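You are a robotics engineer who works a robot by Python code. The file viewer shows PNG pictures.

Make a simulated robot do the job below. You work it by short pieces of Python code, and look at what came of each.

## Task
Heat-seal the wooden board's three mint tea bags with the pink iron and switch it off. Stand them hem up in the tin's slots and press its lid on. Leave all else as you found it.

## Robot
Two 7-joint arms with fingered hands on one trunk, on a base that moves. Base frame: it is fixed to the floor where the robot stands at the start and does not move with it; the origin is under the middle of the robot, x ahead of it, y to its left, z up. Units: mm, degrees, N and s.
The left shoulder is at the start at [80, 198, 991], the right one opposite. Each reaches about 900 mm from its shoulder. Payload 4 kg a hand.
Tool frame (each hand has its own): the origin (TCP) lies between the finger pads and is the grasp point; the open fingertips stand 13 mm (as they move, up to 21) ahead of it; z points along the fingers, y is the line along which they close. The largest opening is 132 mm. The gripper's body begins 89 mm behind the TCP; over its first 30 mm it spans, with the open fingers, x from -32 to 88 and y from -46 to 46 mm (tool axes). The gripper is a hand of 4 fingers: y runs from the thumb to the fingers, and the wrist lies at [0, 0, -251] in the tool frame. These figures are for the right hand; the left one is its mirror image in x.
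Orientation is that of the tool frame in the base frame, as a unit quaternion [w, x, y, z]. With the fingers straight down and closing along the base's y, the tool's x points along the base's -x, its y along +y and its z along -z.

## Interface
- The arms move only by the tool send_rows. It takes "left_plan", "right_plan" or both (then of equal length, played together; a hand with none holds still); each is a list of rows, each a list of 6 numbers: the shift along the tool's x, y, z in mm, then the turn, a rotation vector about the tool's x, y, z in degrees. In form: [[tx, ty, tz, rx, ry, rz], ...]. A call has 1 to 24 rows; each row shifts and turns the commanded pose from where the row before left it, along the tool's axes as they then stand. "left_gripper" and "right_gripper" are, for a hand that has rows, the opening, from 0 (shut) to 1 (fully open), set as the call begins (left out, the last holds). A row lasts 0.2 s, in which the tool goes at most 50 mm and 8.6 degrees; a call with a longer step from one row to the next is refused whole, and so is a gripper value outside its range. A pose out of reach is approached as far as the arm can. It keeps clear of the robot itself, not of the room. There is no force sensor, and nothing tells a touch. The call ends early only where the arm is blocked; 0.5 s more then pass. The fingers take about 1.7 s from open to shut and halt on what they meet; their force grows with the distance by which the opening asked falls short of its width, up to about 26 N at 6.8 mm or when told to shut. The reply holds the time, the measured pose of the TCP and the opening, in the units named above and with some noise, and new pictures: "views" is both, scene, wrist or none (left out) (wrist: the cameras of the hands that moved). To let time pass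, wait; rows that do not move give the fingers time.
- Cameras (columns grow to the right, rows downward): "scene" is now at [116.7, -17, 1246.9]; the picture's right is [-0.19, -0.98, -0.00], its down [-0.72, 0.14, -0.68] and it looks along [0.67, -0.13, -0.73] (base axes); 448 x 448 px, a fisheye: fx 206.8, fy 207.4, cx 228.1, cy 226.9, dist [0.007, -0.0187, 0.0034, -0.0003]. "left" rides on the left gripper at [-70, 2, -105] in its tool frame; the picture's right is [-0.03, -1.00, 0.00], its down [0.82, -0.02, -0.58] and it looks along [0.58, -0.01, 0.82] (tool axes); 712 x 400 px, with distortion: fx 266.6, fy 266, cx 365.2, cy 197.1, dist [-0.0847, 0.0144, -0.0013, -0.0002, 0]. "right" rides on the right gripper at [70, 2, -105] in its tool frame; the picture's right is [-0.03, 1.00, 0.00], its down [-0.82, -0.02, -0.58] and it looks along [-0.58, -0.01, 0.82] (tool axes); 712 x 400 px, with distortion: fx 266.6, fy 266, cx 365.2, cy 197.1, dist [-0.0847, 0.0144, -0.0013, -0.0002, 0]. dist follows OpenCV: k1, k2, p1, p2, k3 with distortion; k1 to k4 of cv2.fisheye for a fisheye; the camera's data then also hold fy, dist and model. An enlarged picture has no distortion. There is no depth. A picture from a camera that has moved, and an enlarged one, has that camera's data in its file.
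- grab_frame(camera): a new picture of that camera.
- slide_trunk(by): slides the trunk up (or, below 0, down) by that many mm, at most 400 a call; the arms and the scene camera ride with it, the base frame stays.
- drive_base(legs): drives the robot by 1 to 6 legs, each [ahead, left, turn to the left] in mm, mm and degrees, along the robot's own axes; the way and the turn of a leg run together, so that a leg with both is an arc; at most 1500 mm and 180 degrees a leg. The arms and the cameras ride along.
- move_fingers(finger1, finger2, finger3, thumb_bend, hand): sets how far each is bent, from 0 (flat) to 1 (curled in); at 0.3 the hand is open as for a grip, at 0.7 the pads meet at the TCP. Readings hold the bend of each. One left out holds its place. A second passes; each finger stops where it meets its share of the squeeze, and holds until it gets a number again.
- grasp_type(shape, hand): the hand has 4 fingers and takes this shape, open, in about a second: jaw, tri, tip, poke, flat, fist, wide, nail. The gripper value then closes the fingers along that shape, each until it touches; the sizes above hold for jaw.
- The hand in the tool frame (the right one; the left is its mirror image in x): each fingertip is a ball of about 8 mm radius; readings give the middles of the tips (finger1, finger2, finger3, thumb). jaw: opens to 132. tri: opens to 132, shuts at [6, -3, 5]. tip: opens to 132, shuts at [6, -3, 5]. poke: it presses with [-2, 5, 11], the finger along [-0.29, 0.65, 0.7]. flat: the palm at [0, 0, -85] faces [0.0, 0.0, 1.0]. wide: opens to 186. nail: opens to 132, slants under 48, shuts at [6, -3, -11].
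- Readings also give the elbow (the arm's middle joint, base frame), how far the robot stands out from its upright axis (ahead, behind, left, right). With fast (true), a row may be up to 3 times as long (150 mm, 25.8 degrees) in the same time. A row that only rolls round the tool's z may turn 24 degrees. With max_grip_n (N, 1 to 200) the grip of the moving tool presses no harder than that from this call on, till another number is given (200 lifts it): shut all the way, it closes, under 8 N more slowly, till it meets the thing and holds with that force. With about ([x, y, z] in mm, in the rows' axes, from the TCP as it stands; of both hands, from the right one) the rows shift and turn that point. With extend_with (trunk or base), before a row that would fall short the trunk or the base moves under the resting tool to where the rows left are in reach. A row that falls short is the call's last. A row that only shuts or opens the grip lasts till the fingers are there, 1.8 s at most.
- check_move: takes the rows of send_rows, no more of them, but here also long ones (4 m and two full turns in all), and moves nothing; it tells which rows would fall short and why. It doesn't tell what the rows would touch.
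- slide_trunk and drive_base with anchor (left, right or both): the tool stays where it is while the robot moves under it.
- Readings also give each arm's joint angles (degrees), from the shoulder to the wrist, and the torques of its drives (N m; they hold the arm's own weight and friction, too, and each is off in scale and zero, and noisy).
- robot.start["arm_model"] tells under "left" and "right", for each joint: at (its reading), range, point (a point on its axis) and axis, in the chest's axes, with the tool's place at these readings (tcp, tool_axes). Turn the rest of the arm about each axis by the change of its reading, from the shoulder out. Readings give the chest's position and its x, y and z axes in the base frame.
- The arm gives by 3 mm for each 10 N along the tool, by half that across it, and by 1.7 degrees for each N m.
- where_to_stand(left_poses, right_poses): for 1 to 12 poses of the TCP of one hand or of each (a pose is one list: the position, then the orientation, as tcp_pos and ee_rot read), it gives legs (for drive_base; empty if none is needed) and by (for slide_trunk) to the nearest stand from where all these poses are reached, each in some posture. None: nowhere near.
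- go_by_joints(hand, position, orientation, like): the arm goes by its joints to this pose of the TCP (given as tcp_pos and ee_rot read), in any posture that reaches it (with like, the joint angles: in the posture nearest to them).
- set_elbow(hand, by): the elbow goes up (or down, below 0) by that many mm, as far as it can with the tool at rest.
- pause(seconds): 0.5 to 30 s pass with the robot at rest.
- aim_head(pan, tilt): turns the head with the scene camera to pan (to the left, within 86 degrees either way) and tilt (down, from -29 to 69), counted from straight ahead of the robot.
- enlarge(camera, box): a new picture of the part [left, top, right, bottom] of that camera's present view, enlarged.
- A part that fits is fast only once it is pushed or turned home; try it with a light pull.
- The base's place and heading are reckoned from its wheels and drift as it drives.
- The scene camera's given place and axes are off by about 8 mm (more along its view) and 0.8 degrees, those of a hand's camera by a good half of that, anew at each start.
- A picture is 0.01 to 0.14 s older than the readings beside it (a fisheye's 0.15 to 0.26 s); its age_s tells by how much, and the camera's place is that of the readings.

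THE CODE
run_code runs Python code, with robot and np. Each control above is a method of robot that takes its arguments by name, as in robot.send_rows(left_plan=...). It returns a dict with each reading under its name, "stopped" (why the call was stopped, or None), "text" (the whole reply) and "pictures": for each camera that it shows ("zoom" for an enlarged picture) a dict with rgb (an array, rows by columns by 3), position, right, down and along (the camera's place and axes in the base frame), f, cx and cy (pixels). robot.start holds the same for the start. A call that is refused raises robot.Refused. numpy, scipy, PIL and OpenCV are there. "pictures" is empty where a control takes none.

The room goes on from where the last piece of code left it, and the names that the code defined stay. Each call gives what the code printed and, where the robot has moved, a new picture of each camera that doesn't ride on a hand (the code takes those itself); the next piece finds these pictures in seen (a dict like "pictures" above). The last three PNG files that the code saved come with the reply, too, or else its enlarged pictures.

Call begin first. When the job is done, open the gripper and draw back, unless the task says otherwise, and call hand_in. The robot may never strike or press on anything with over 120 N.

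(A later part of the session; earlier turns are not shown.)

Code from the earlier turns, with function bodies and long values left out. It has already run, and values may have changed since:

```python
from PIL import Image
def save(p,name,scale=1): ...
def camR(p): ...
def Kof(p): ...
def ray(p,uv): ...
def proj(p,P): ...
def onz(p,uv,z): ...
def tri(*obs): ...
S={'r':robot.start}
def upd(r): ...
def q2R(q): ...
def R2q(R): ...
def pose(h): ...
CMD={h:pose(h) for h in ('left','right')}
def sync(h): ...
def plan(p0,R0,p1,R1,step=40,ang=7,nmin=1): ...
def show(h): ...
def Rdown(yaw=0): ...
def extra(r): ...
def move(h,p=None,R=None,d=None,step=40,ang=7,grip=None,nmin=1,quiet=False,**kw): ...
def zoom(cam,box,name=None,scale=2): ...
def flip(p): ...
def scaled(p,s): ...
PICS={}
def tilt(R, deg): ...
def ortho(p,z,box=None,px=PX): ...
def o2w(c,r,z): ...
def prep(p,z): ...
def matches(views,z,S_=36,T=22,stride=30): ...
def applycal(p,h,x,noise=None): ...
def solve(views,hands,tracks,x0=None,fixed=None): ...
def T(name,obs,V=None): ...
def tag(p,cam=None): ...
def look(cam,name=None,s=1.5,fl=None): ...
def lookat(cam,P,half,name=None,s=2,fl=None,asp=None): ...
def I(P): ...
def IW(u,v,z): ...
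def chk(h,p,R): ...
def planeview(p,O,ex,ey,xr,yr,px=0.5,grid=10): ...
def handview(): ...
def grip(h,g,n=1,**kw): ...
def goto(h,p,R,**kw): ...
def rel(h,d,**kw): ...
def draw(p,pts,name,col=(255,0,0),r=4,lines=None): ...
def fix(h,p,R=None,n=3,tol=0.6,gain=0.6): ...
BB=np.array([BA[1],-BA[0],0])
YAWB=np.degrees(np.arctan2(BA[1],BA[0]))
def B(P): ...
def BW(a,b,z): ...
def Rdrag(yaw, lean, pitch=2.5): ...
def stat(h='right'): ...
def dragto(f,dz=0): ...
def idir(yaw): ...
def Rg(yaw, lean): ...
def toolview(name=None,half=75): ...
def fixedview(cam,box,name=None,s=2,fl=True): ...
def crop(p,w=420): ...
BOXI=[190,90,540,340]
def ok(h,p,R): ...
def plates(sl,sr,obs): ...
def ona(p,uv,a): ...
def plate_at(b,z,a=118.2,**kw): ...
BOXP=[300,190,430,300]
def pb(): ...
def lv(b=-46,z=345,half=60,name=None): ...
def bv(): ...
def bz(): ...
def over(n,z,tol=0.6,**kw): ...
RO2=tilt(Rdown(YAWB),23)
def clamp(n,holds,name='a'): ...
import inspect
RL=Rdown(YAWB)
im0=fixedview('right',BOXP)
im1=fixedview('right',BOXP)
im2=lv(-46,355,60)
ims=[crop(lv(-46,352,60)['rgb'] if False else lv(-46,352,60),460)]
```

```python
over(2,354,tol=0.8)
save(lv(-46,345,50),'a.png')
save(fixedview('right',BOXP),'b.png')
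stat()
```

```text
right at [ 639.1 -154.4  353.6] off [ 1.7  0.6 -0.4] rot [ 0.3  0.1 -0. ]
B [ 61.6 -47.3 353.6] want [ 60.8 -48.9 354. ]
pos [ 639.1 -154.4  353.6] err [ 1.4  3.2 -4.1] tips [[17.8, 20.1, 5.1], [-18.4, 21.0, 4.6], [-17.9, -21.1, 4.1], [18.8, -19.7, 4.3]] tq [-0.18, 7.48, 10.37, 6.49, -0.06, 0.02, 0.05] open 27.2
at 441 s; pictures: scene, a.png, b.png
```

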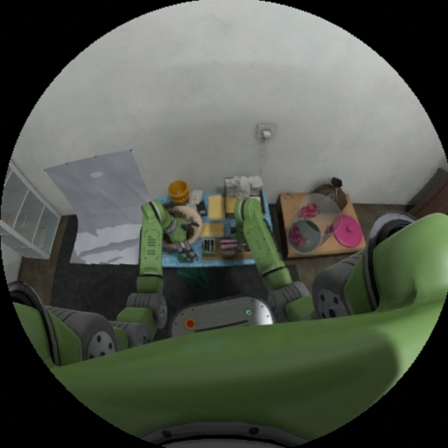

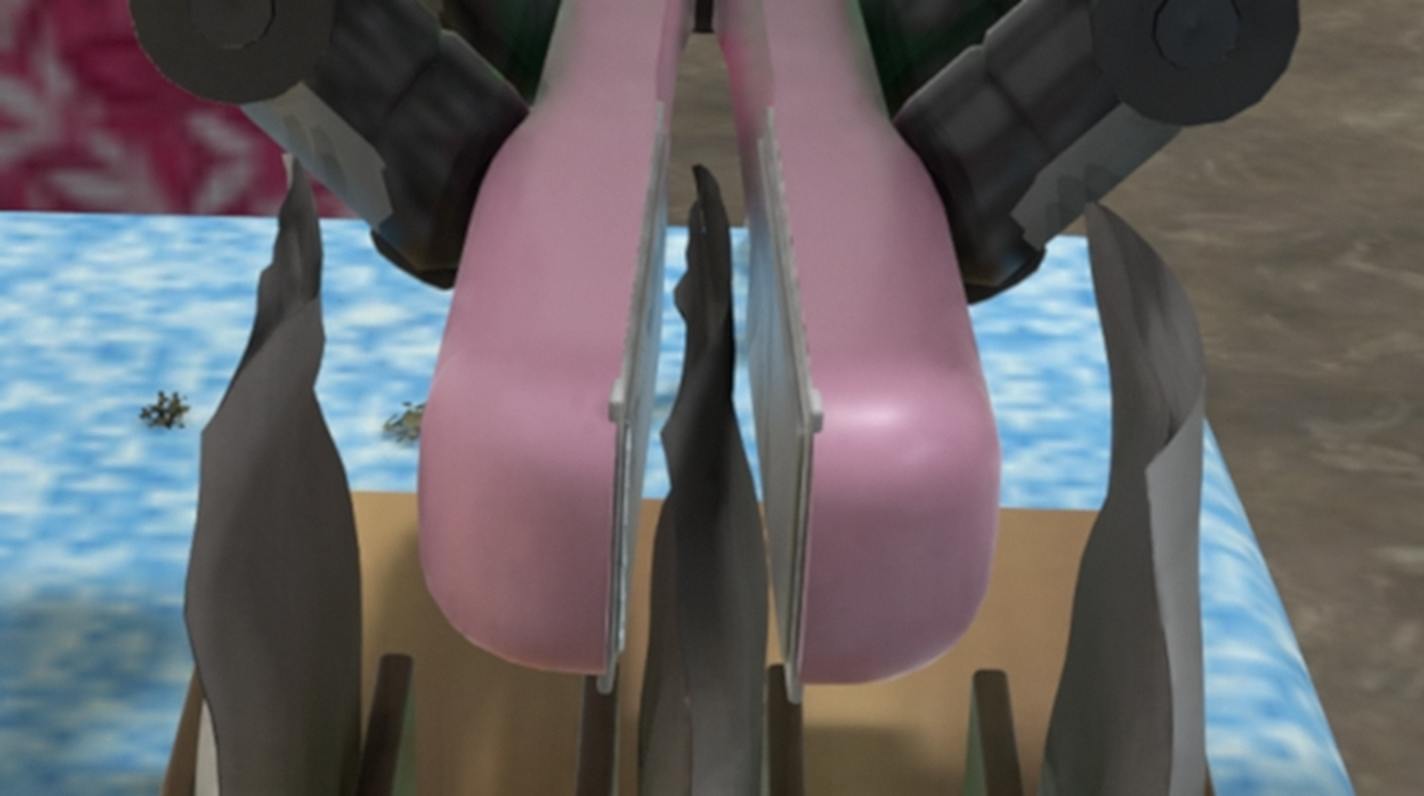

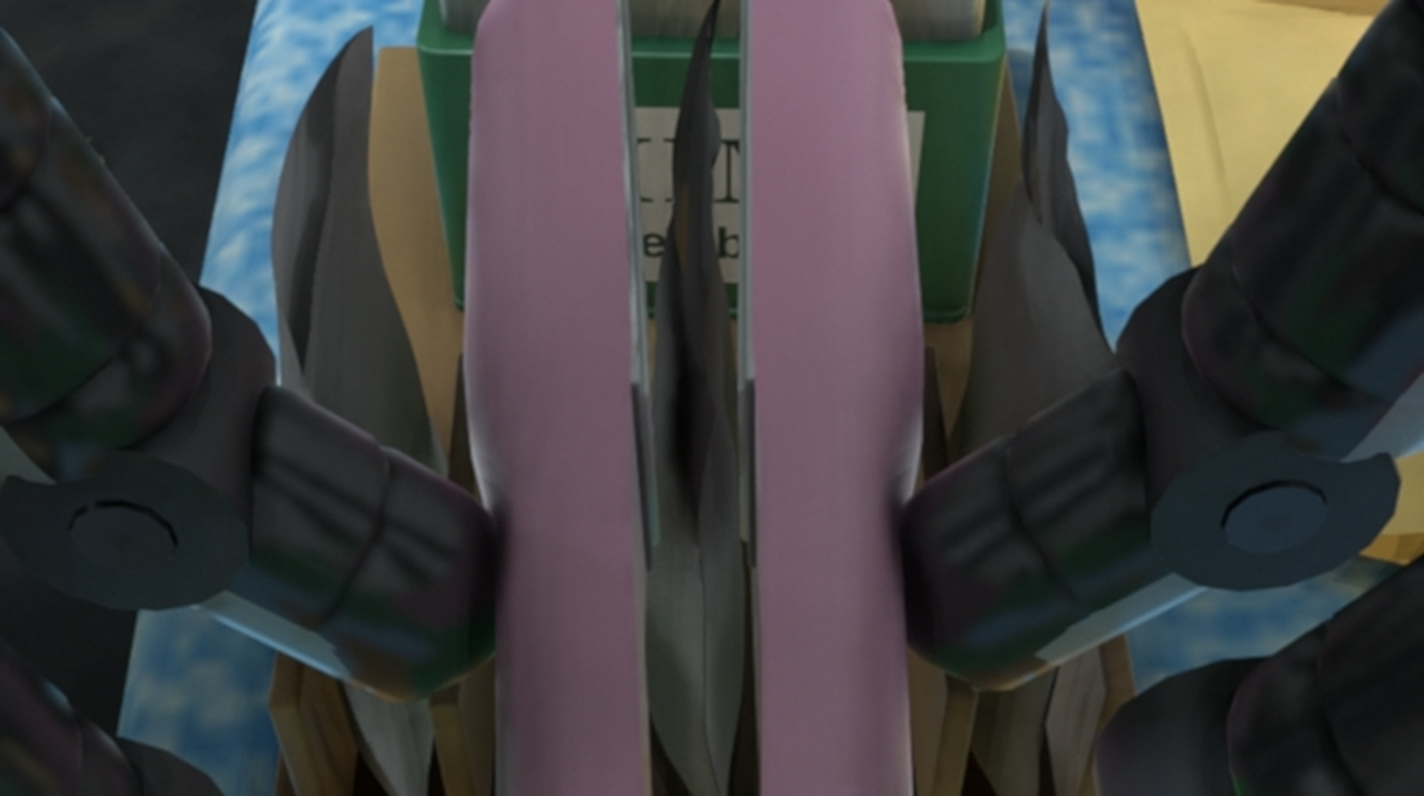

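```python
uv=proj(robot.grab_frame(camera='left')['pictures']['left'],BW(118,-46,345));box=[int(uv[0]-55),int(uv[1]-31),int(uv[0]+55),int(uv[1]+31)]
f=lambda: crop(fixedview('left',box),340)
ims=[f()]
t0=S['r']['time']
r=grip('right',0.0,max_grip_n=200);t1=r['time']
ims.append(f());pr=fixedview('right',BOXP)
r=upd(robot.pause(seconds=1.8));t2=r['time'];print(r['right_opening'],r['right_fingertips'])
ims.append(f())
r=grip('right',0.0,max_grip_n=3);t3=r['time']
r=upd(robot.pause(seconds=1));ims.append(f())
print(t0,t1,t2,t3)
Image.fromarray(np.hstack(ims)).save('a.png')
Image.fromarray(np.hstack([crop(pr,400),crop(fixedview('right',BOXP),400)])).save('b.png')
```

```text
open 24.4 bend [0.65, 0.65, 0.65, 0.63] [[18.0, 17.3, 3.7], [-18.2, 16.9, 3.7], [-18.5, -16.7, 3.4], [19.4, -16.9, 4.1]] []
24.4 [[18.0, 17.3, 3.7], [-18.2, 16.9, 3.7], [-18.5, -16.7, 3.4], [19.4, -16.9, 4.1]]
open 25.2 bend [0.65, 0.64, 0.65, 0.63] [[18.0, 17.3, 3.7], [-18.0, 18.5, 3.6], [-17.4, -18.4, 4.1], [18.0, -17.9, 3.8]] []
441.0 441.8 443.9 444.5
at 446 s; pictures: scene, a.png, b.png
```

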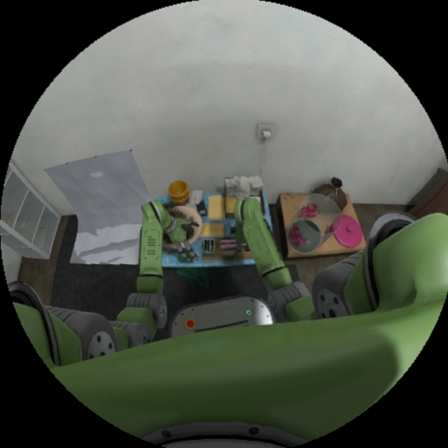

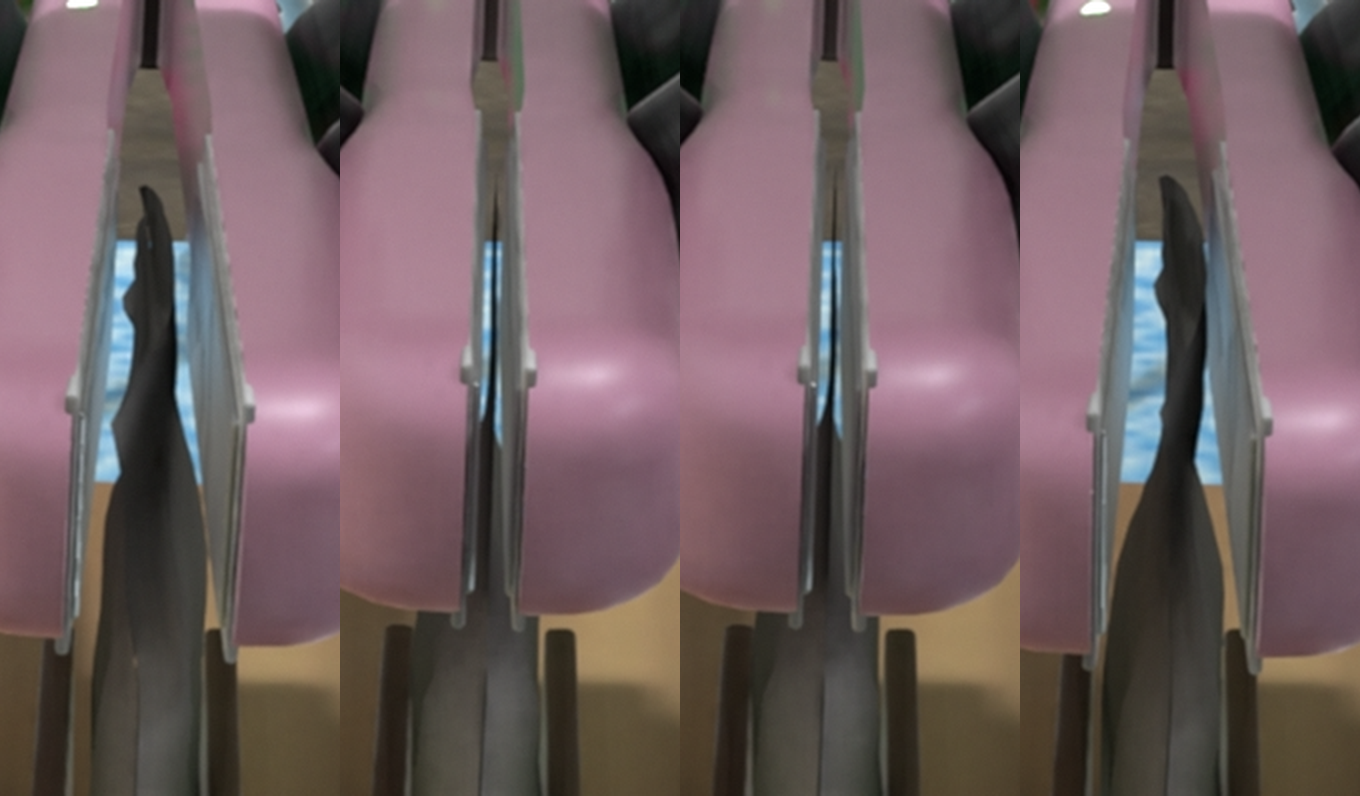

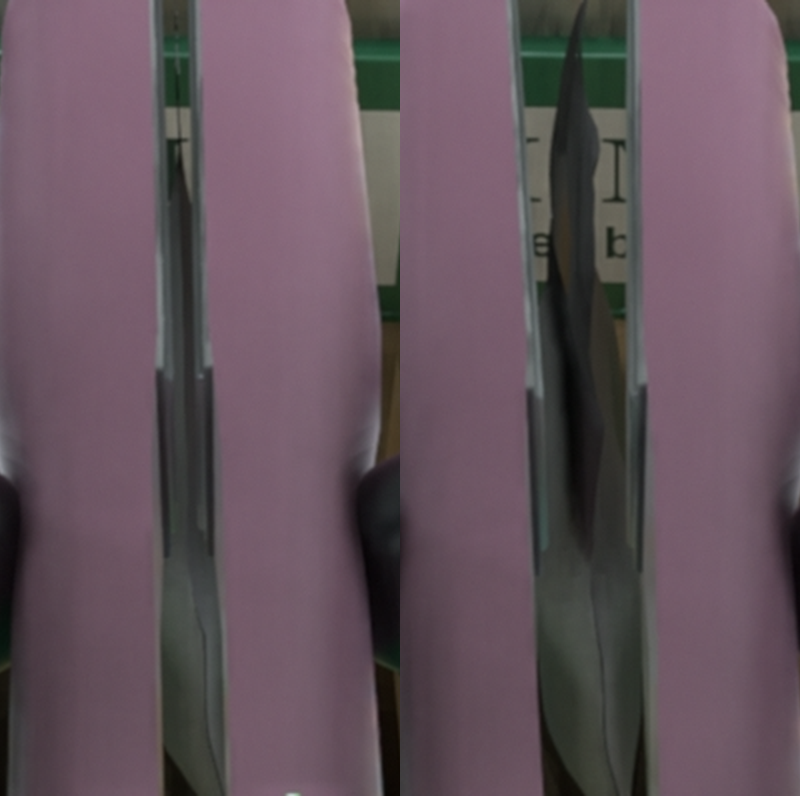

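```python
over(2,385,tol=2)
r=grip('right',0.0,max_grip_n=7)
def inspect_bags(which=(3,2,1),name='a'):
    move('right',BW(-75,-20,410),CMD['right'][1],quiet=True)
    move('left',BW(266,-46,415),CMD['left'][1],quiet=True)
    move('left',BW(150,-46,415),RL,quiet=True)
    ims=[]
    for n,b in [(3,-12.4),(2,-44.5),(1,-75.9)]:
        if n not in which: continue
        move('left',BW(85,b+2.5,388),RL,quiet=True)
        z=lookat('left',BW(118,b,349),55,None,fl=True)
        im=z['rgb'];H,W=im.shape[:2]
        c=im[:,W//2-230:W//2+230].astype(float)
        c=np.clip(255*(c/np.percentile(c,99))**0.7,0,255).astype(np.uint8)
        ims.append(c)
    Image.fromarray(np.hstack(ims)).save(name+'.png')
save(lv(-46,345,50),'b.png')
inspect_bags()
```

```text
right at [ 636.7 -155.2  385.4] off [-0.7 -0.2  0.4] rot [ 0.2  0.1 -0. ]
B [ 60.5 -49.5 385.4] want [ 60.8 -48.9 385. ]
open 24.8 bend [0.65, 0.65, 0.64, 0.63] [[17.5, 17.4, 3.9], [-17.5, 18.4, 3.8], [-18.1, -18.3, 3.6], [17.6, -18.1, 4.1]] []
at 453 s; pictures: scene, b.png, a.png
```

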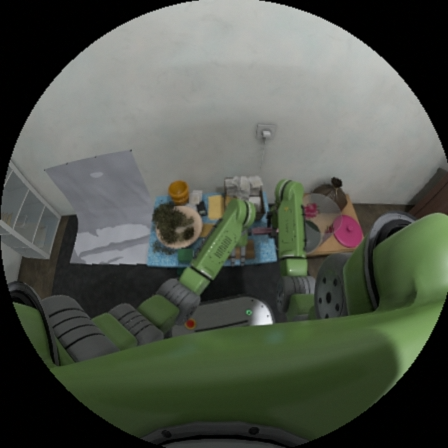

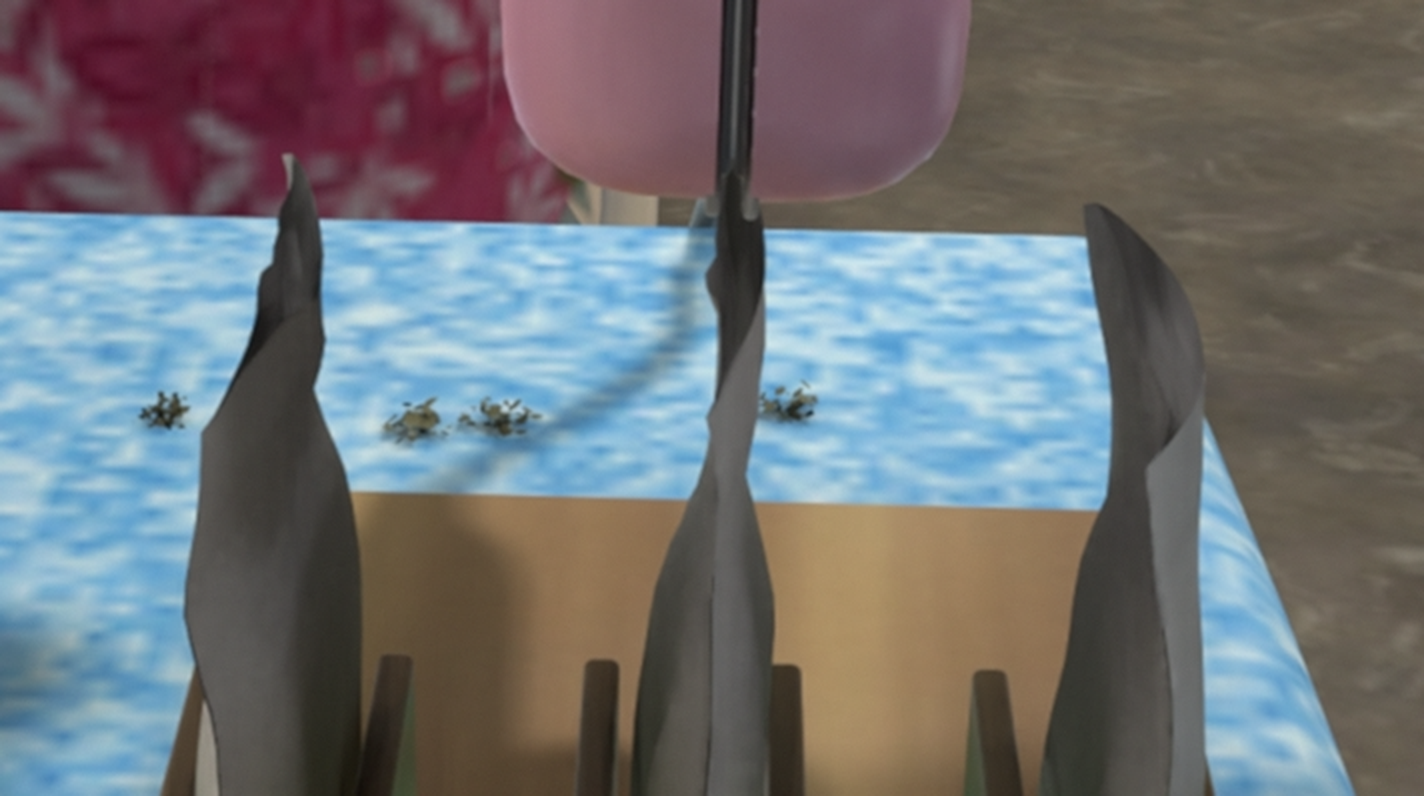

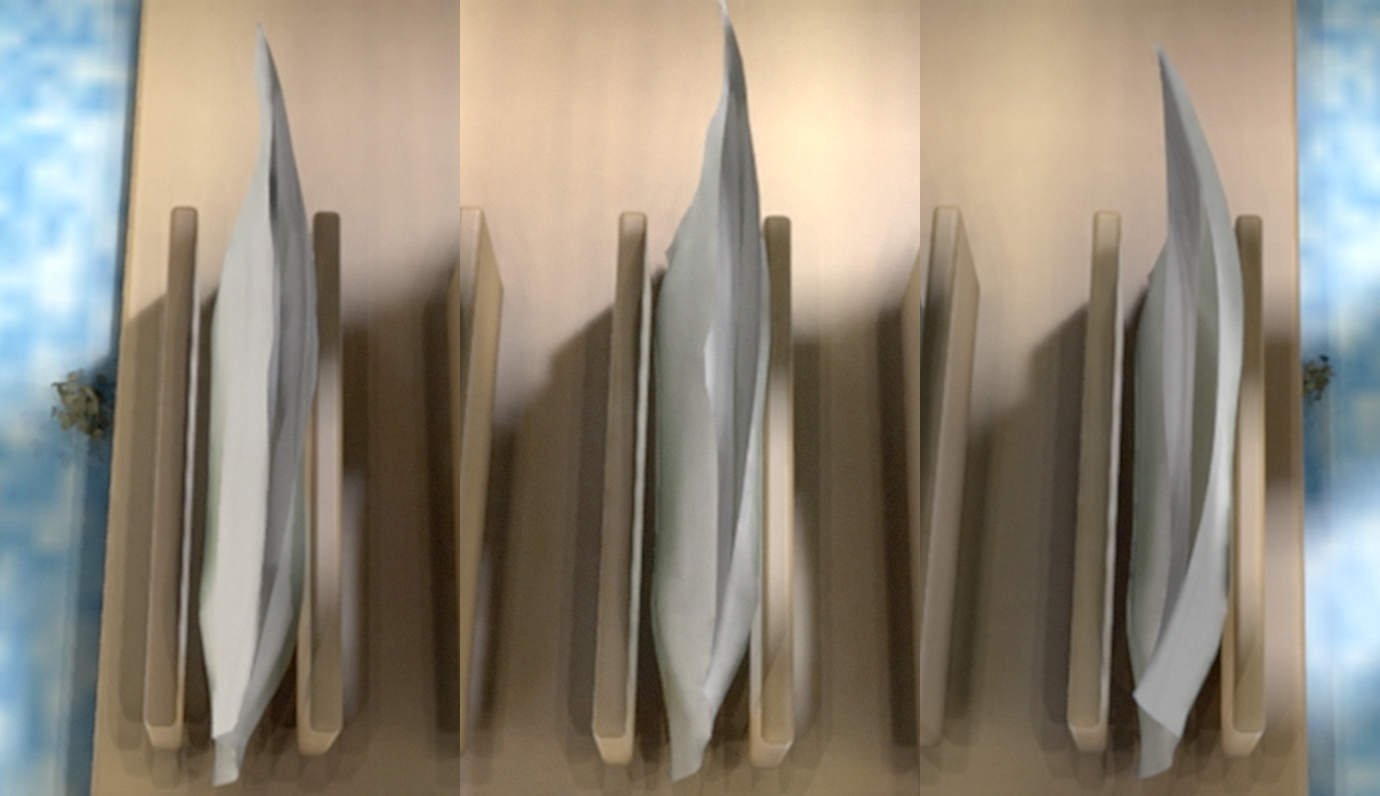

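```python
move('left',BW(150,-90,410),RL,quiet=True)
RV=tilt(Rdown(YAWB+50),5)
move('left',BW(190,-110,405),RV,quiet=True)
p=lookat('left',BW(118,-45,340),60,'a')
```

```text
at 456 s; pictures: scene, a.png
```

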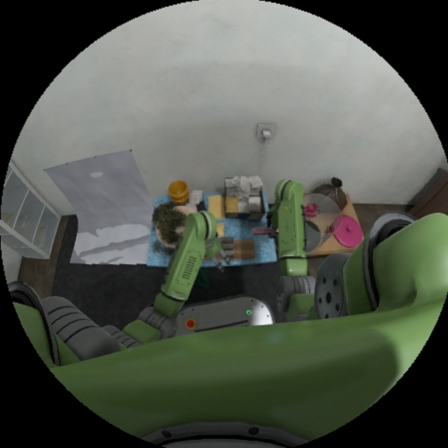

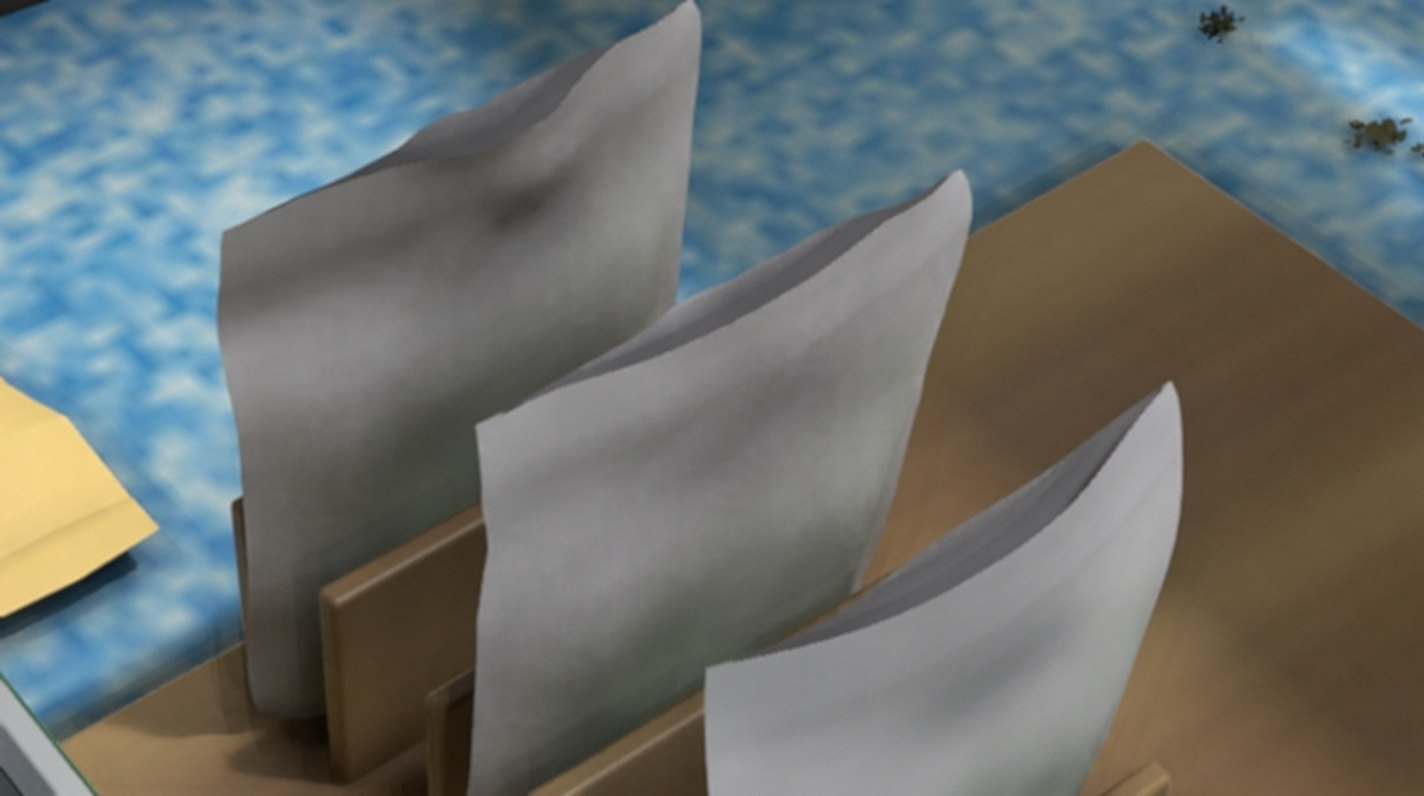

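```python
move('left',BW(150,-70,410),RL,quiet=True)
move('left',BW(90,-44,392),RL,quiet=True)
def mouthscan(b,offs,name,z=376,a=88,hw=33,ac=118):
    ims=[]
    for o in offs:
        move('left',BW(a,b+o+2.5,z),RL,quiet=True)
        p=robot.grab_frame(camera='left')['pictures']['left']
        uv=proj(p,BW(ac,b,350))
        zz=robot.enlarge(camera='left',box=[int(uv[0]-80),int(uv[1]-45),int(uv[0]+80),int(uv[1]+45)])['pictures']['zoom']
        if zz['down'][2]>0: zz=flip(zz)
        im=np.asarray(Image.fromarray(np.ascontiguousarray(zz['rgb'])).resize((1780,1000),Image.BICUBIC))
        c=im[:,890-140:890+140].astype(float)
        c=np.clip(255*(c/np.percentile(c,99))**0.8,0,255).astype(np.uint8)
        ims.append(c);print(B(p['position']))
    Image.fromarray(np.hstack(ims)).save(name+'.png')
mouthscan(-46.5,[12,6,0,-6,-12],'a')
```

```text
[158.5 -34.7 479.6]
[157.7 -42.3 480.3]
[157.8 -47.5 479.7]
[157.9 -53.9 480.2]
[158.4 -59.6 479. ]
at 462 s; pictures: scene, a.png
```

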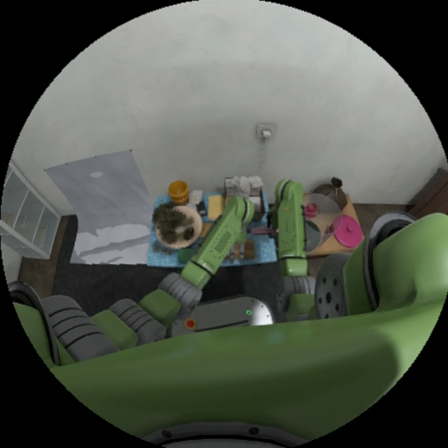

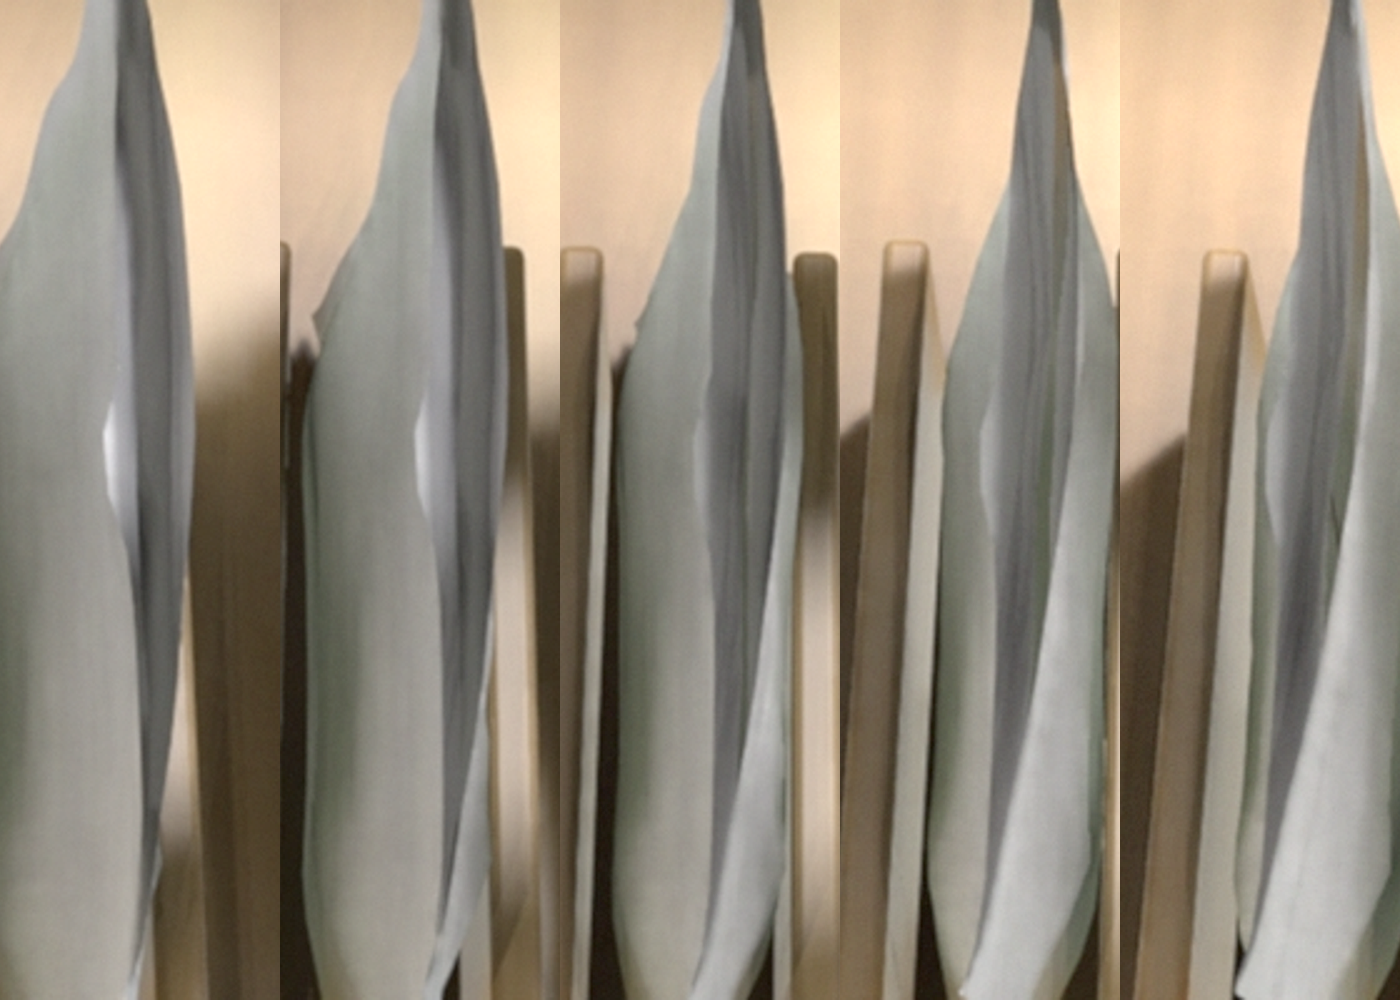

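```python
mouthscan(-15,[10,3,-4,-11,-18],'a')
```

```text
[157.9  -4.5 481.3]
[156.  -12.2 481.3]
[159.1 -20.1 481.3]
[158.3 -27.5 478.5]
[158.  -34.5 481.4]
at 465 s; pictures: scene, a.png
```

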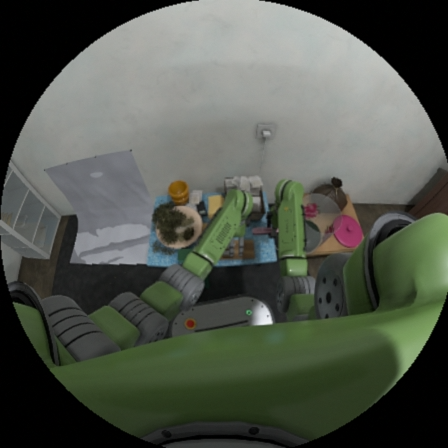

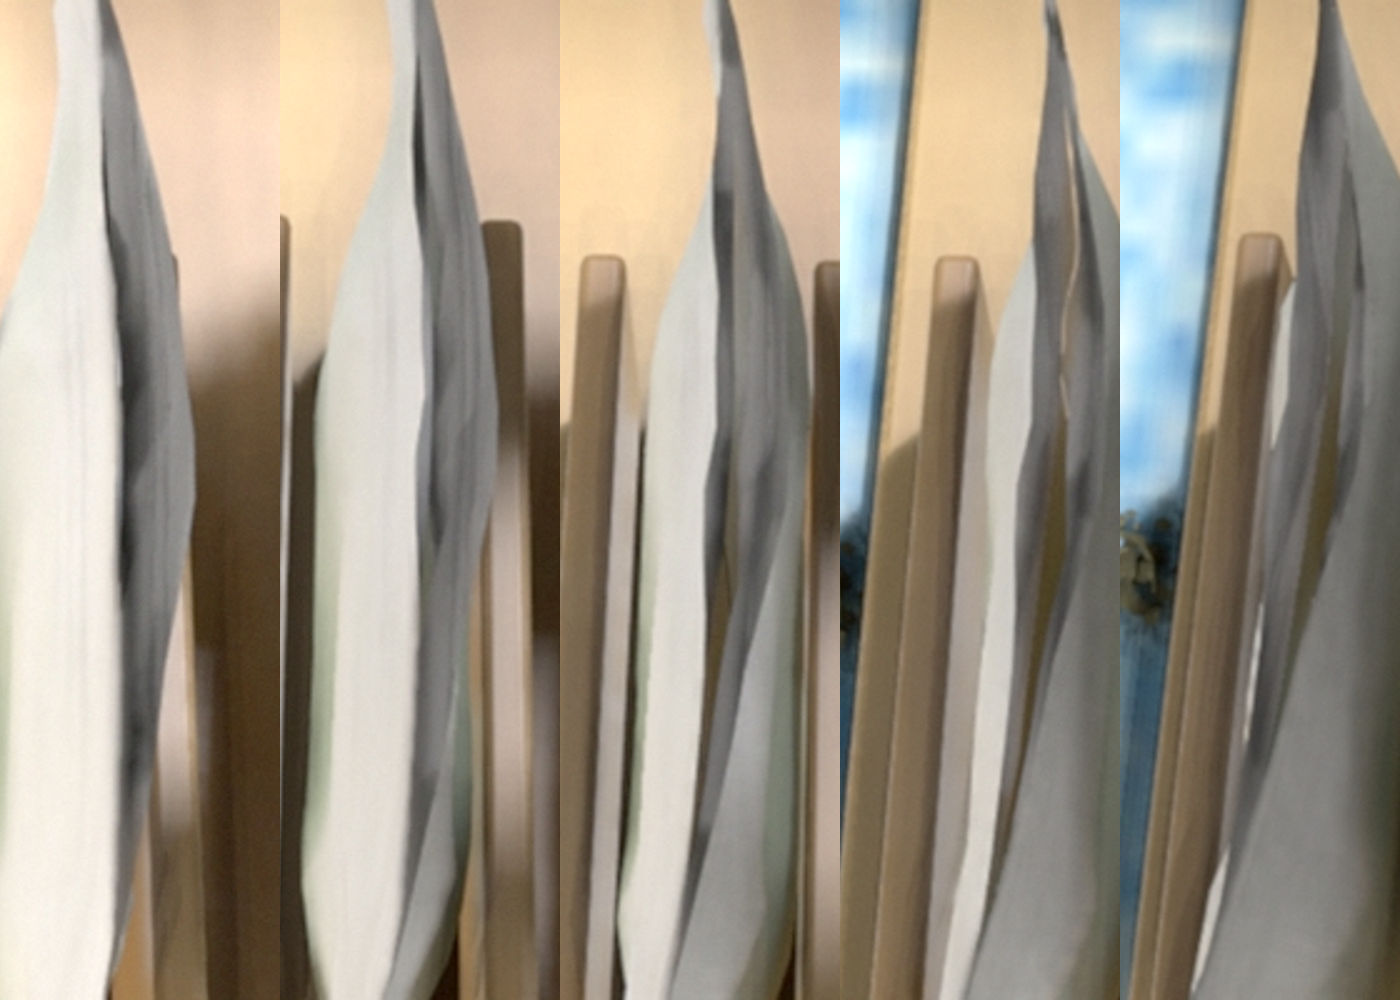

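```python
move('left',BW(150,-70,410),RL,quiet=True)
RV2=tilt(Rdown(YAWB+60),12)
print(ok('left',BW(200,-150,390),RV2))
move('left',BW(200,-150,390),RV2,quiet=True)
over(1,384,tol=1.5)
look('left','l')
p=lookat('left',BW(118,-78,355),60,'a')
print(B(p['position']))
```

```text
(True, 'every row is in reach')
right at [ 606.5 -150.1  382.8] off [ 0.1 -0.4 -1.2] rot [-0.1  0.1 -0. ]
B [ 60.4 -80.2 382.8] want [ 60.8 -80.3 384. ]
[ 245.3 -232.1  484.3]
at 471 s; pictures: scene, l.png, a.png
```

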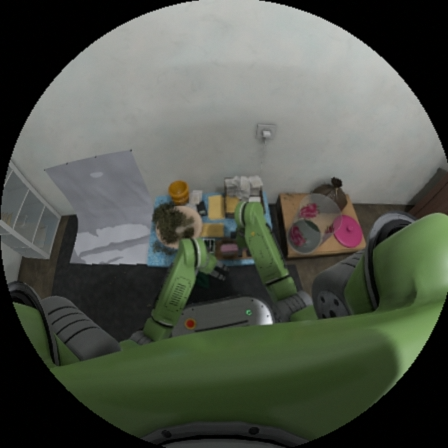

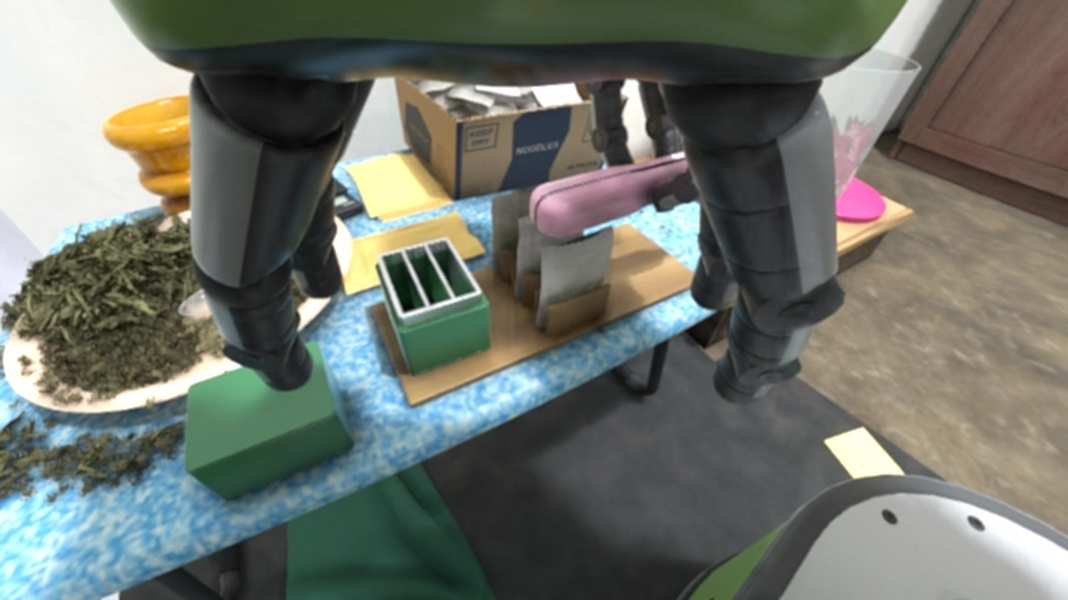

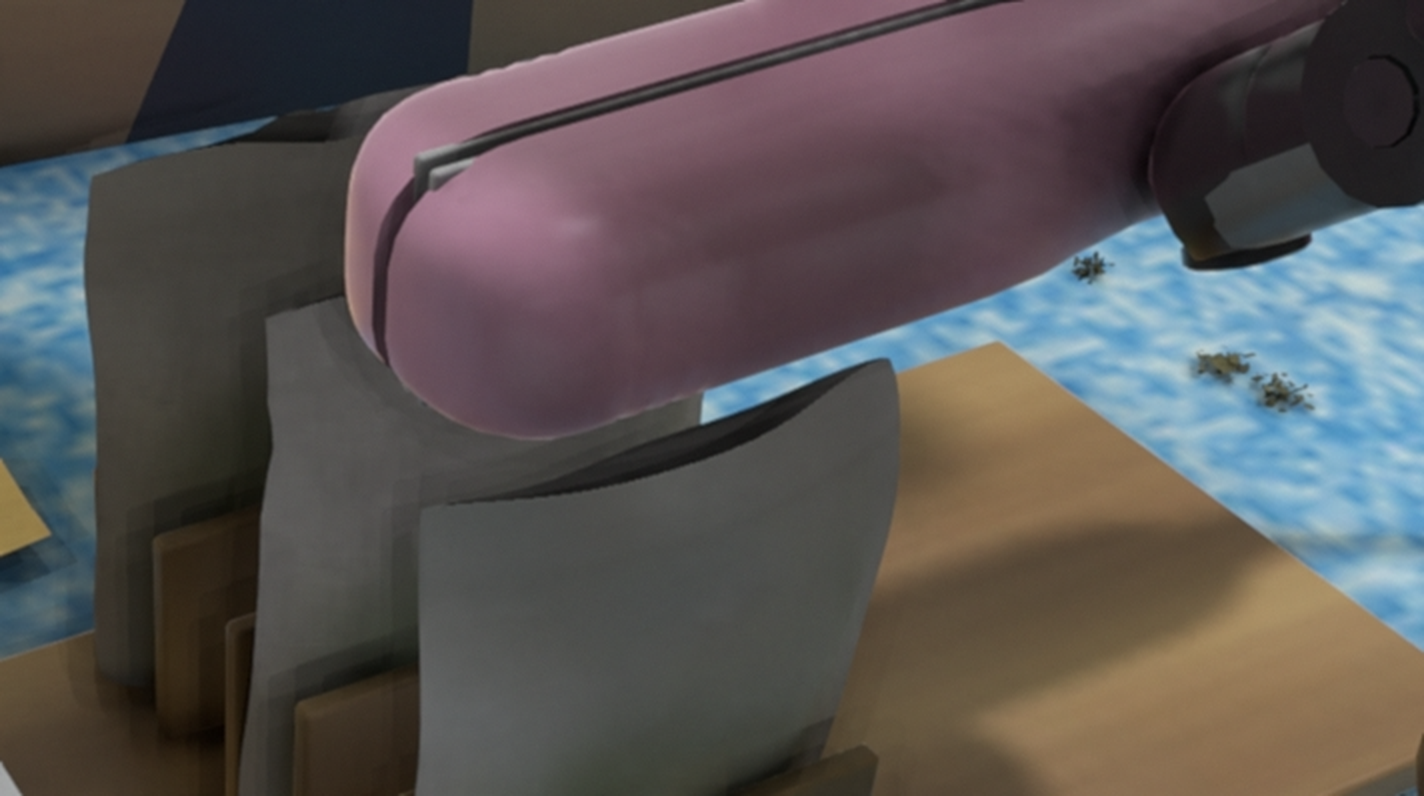

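```python
r=grip('right',0.0,max_grip_n=3);upd(robot.pause(seconds=1.2))
over(1,376,tol=1.0)
pA=lookat('left',BW(115,-78,360),60,'a')
move('left',BW(200,-120,415),tilt(Rdown(YAWB+22),5),quiet=True)
pB=lookat('left',BW(115,-78,360),65,'b')
print(B(pA['position']),B(pB['position']),B(pose('right')[0]))
```

```text
open 25.3 bend [0.64, 0.64, 0.63, 0.62] [[17.5, 17.3, 5.3], [-18.1, 19.0, 4.7], [-18.6, -20.4, 4.8], [19.0, -17.6, 3.7]] []
right at [ 605.6 -149.4  376.1] off [-0.8  0.3  0.1] rot [-0.1  0.1  0.1]
B [ 61.  -81.2 376.1] want [ 60.8 -80.3 376. ]
[ 245.3 -232.2  484.4] [ 272.9 -153.   519.5] [ 61.  -81.3 376.1]
at 476 s; pictures: scene, a.png, b.png
```

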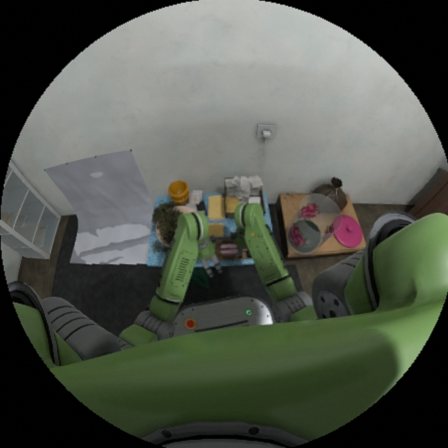

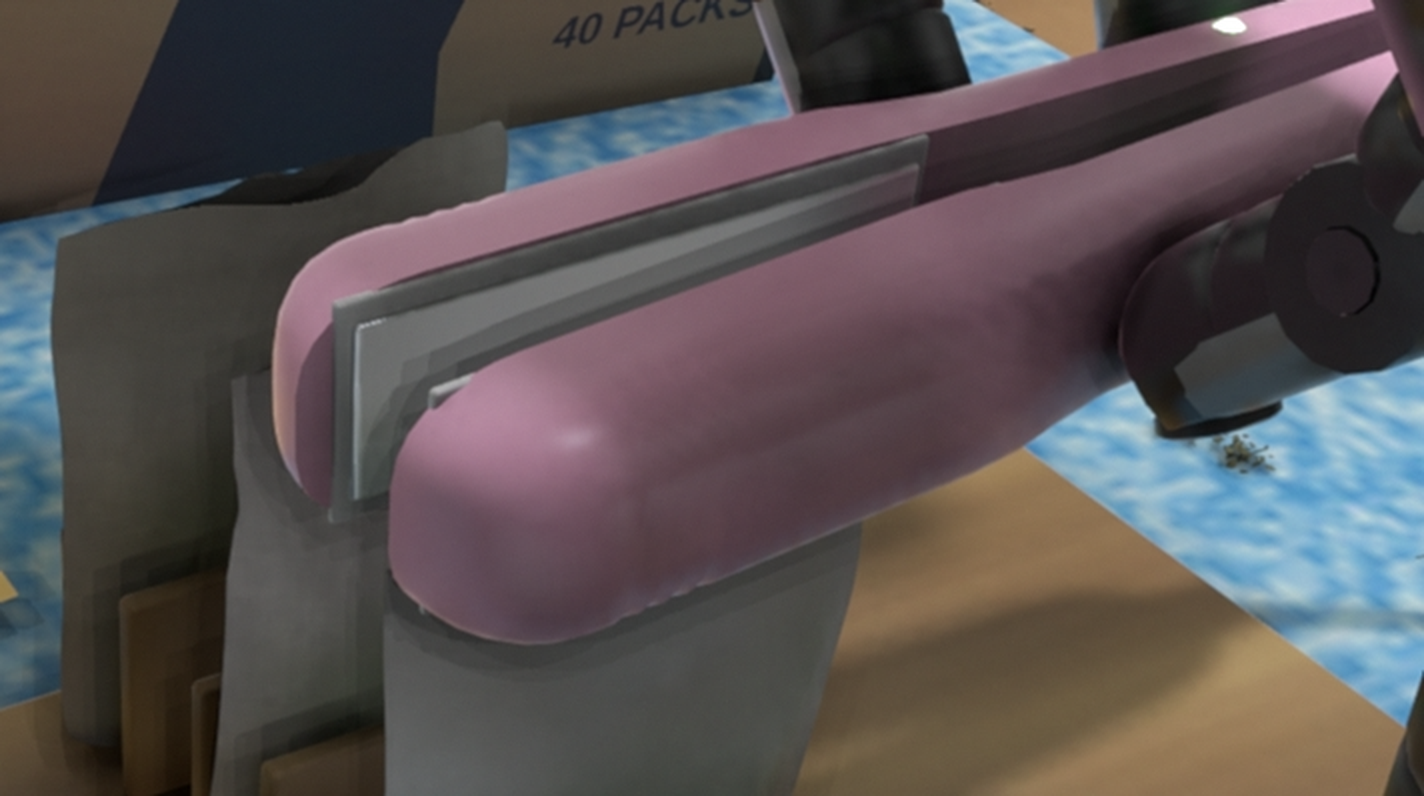

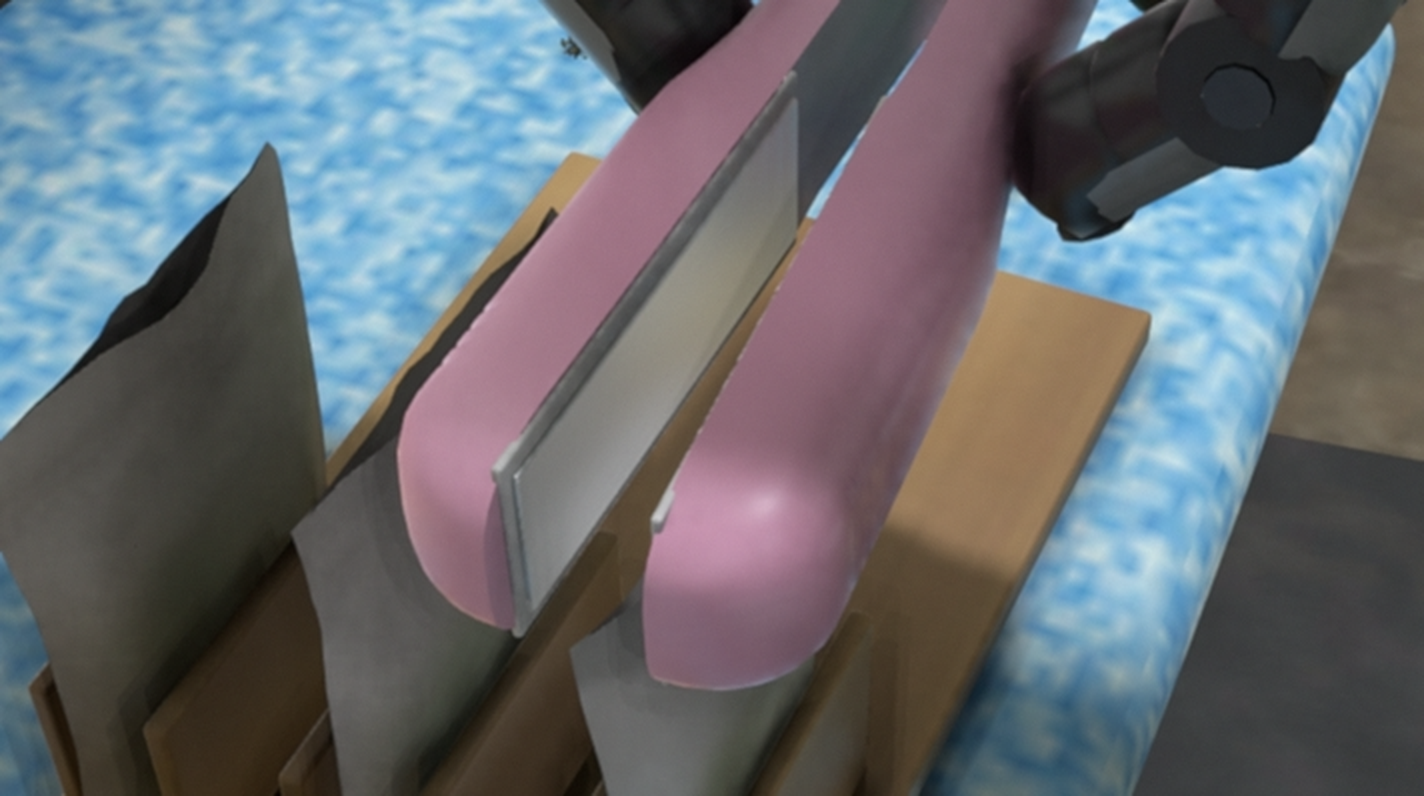

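```python
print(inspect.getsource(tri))
pts={'plate tip top(outer)':((334,301),(497,468)),'plate tip bot(outer)':((330,521),(519,636)),'plate hinge top(outer)':((928,136),(795,73)),
 'inner tip top':((357,325),(516,478)),'inner tip bot':((356,499),(529,612)),'inner hinge top':((920,163),(796,100)),
 'bag2 left':((233,380),(292,533)),'bag3 right':((503,122),(270,143)),'rack3 near left':((121,598),(146,727))}
for k,(u,v) in pts.items():
    P=tri([(pA,u),(pB,v)])
    P=P[0] if isinstance(P,tuple) else P
    print(k,B(P))
```

```text
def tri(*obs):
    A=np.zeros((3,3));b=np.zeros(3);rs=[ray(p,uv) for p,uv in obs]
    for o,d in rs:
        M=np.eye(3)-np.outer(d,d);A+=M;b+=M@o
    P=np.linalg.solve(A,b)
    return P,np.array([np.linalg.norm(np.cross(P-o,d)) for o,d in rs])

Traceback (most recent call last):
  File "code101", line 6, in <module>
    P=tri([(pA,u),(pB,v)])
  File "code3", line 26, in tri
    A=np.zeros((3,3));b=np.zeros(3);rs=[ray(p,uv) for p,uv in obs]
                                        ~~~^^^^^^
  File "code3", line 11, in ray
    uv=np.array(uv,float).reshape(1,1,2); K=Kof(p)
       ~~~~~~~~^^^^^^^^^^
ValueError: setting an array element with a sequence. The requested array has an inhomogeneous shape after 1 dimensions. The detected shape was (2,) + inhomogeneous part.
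at 476 s; pictures: none, as the robot has not moved
```

```python
for k,(u,v) in pts.items():
    P,e=tri((pA,u),(pB,v))
    print(k,B(P),e.round(1))
def onb(p,uv,b):
    o,d=ray(p,uv);n=np.array([BB[0],BB[1],0]);t=((BW(0,b,0)-o)@n)/(d@n);return o+t*d
print('bag1 left corner',[B(onb(pB,(571,650),b)) for b in (-75,-76,-77)])
pp=PICS['a']
```

```text
plate tip top(outer) [148.2 -76.3 379.5] [0.3 0.3]
plate tip bot(outer) [147.7 -76.3 358.7] [0.4 0.4]
plate hinge top(outer) [ 90.5 -78.1 380.6] [0.1 0.1]
inner tip top [146.5 -77.  377.1] [0.2 0.2]
inner tip bot [145.4 -76.4 360. ] [0.1 0.1]
inner hinge top [ 91.5 -78.7 378.5] [0. 0.]
bag2 left [142.8 -50.5 356.7] [0.2 0.2]
bag3 right [ 92.4 -18.4 356.1] [0. 0.]
rack3 near left [142.  -25.4 316. ] [0.4 0.4]
bag1 left corner [array([136.2, -75. , 345. ]), array([137.9, -76. , 347.3]), array([139.7, -77. , 349.5])]
at 476 s; pictures: none, as the robot has not moved
```

```python
SEALA=59.7
over(1,366,tol=1.0)
pB=lookat('left',BW(115,-78,350),65,'a')
save(fixedview('right',BOXP),'b.png')
```

```text
right at [ 606.5 -150.7  365.2] off [ 0.2  0.1 -0.8] rot [ 0.   0.  -0.1]
B [ 59.9 -80.1 365.2] want [ 59.7 -80.3 366. ]
at 476 s; pictures: scene, a.png, b.png
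```

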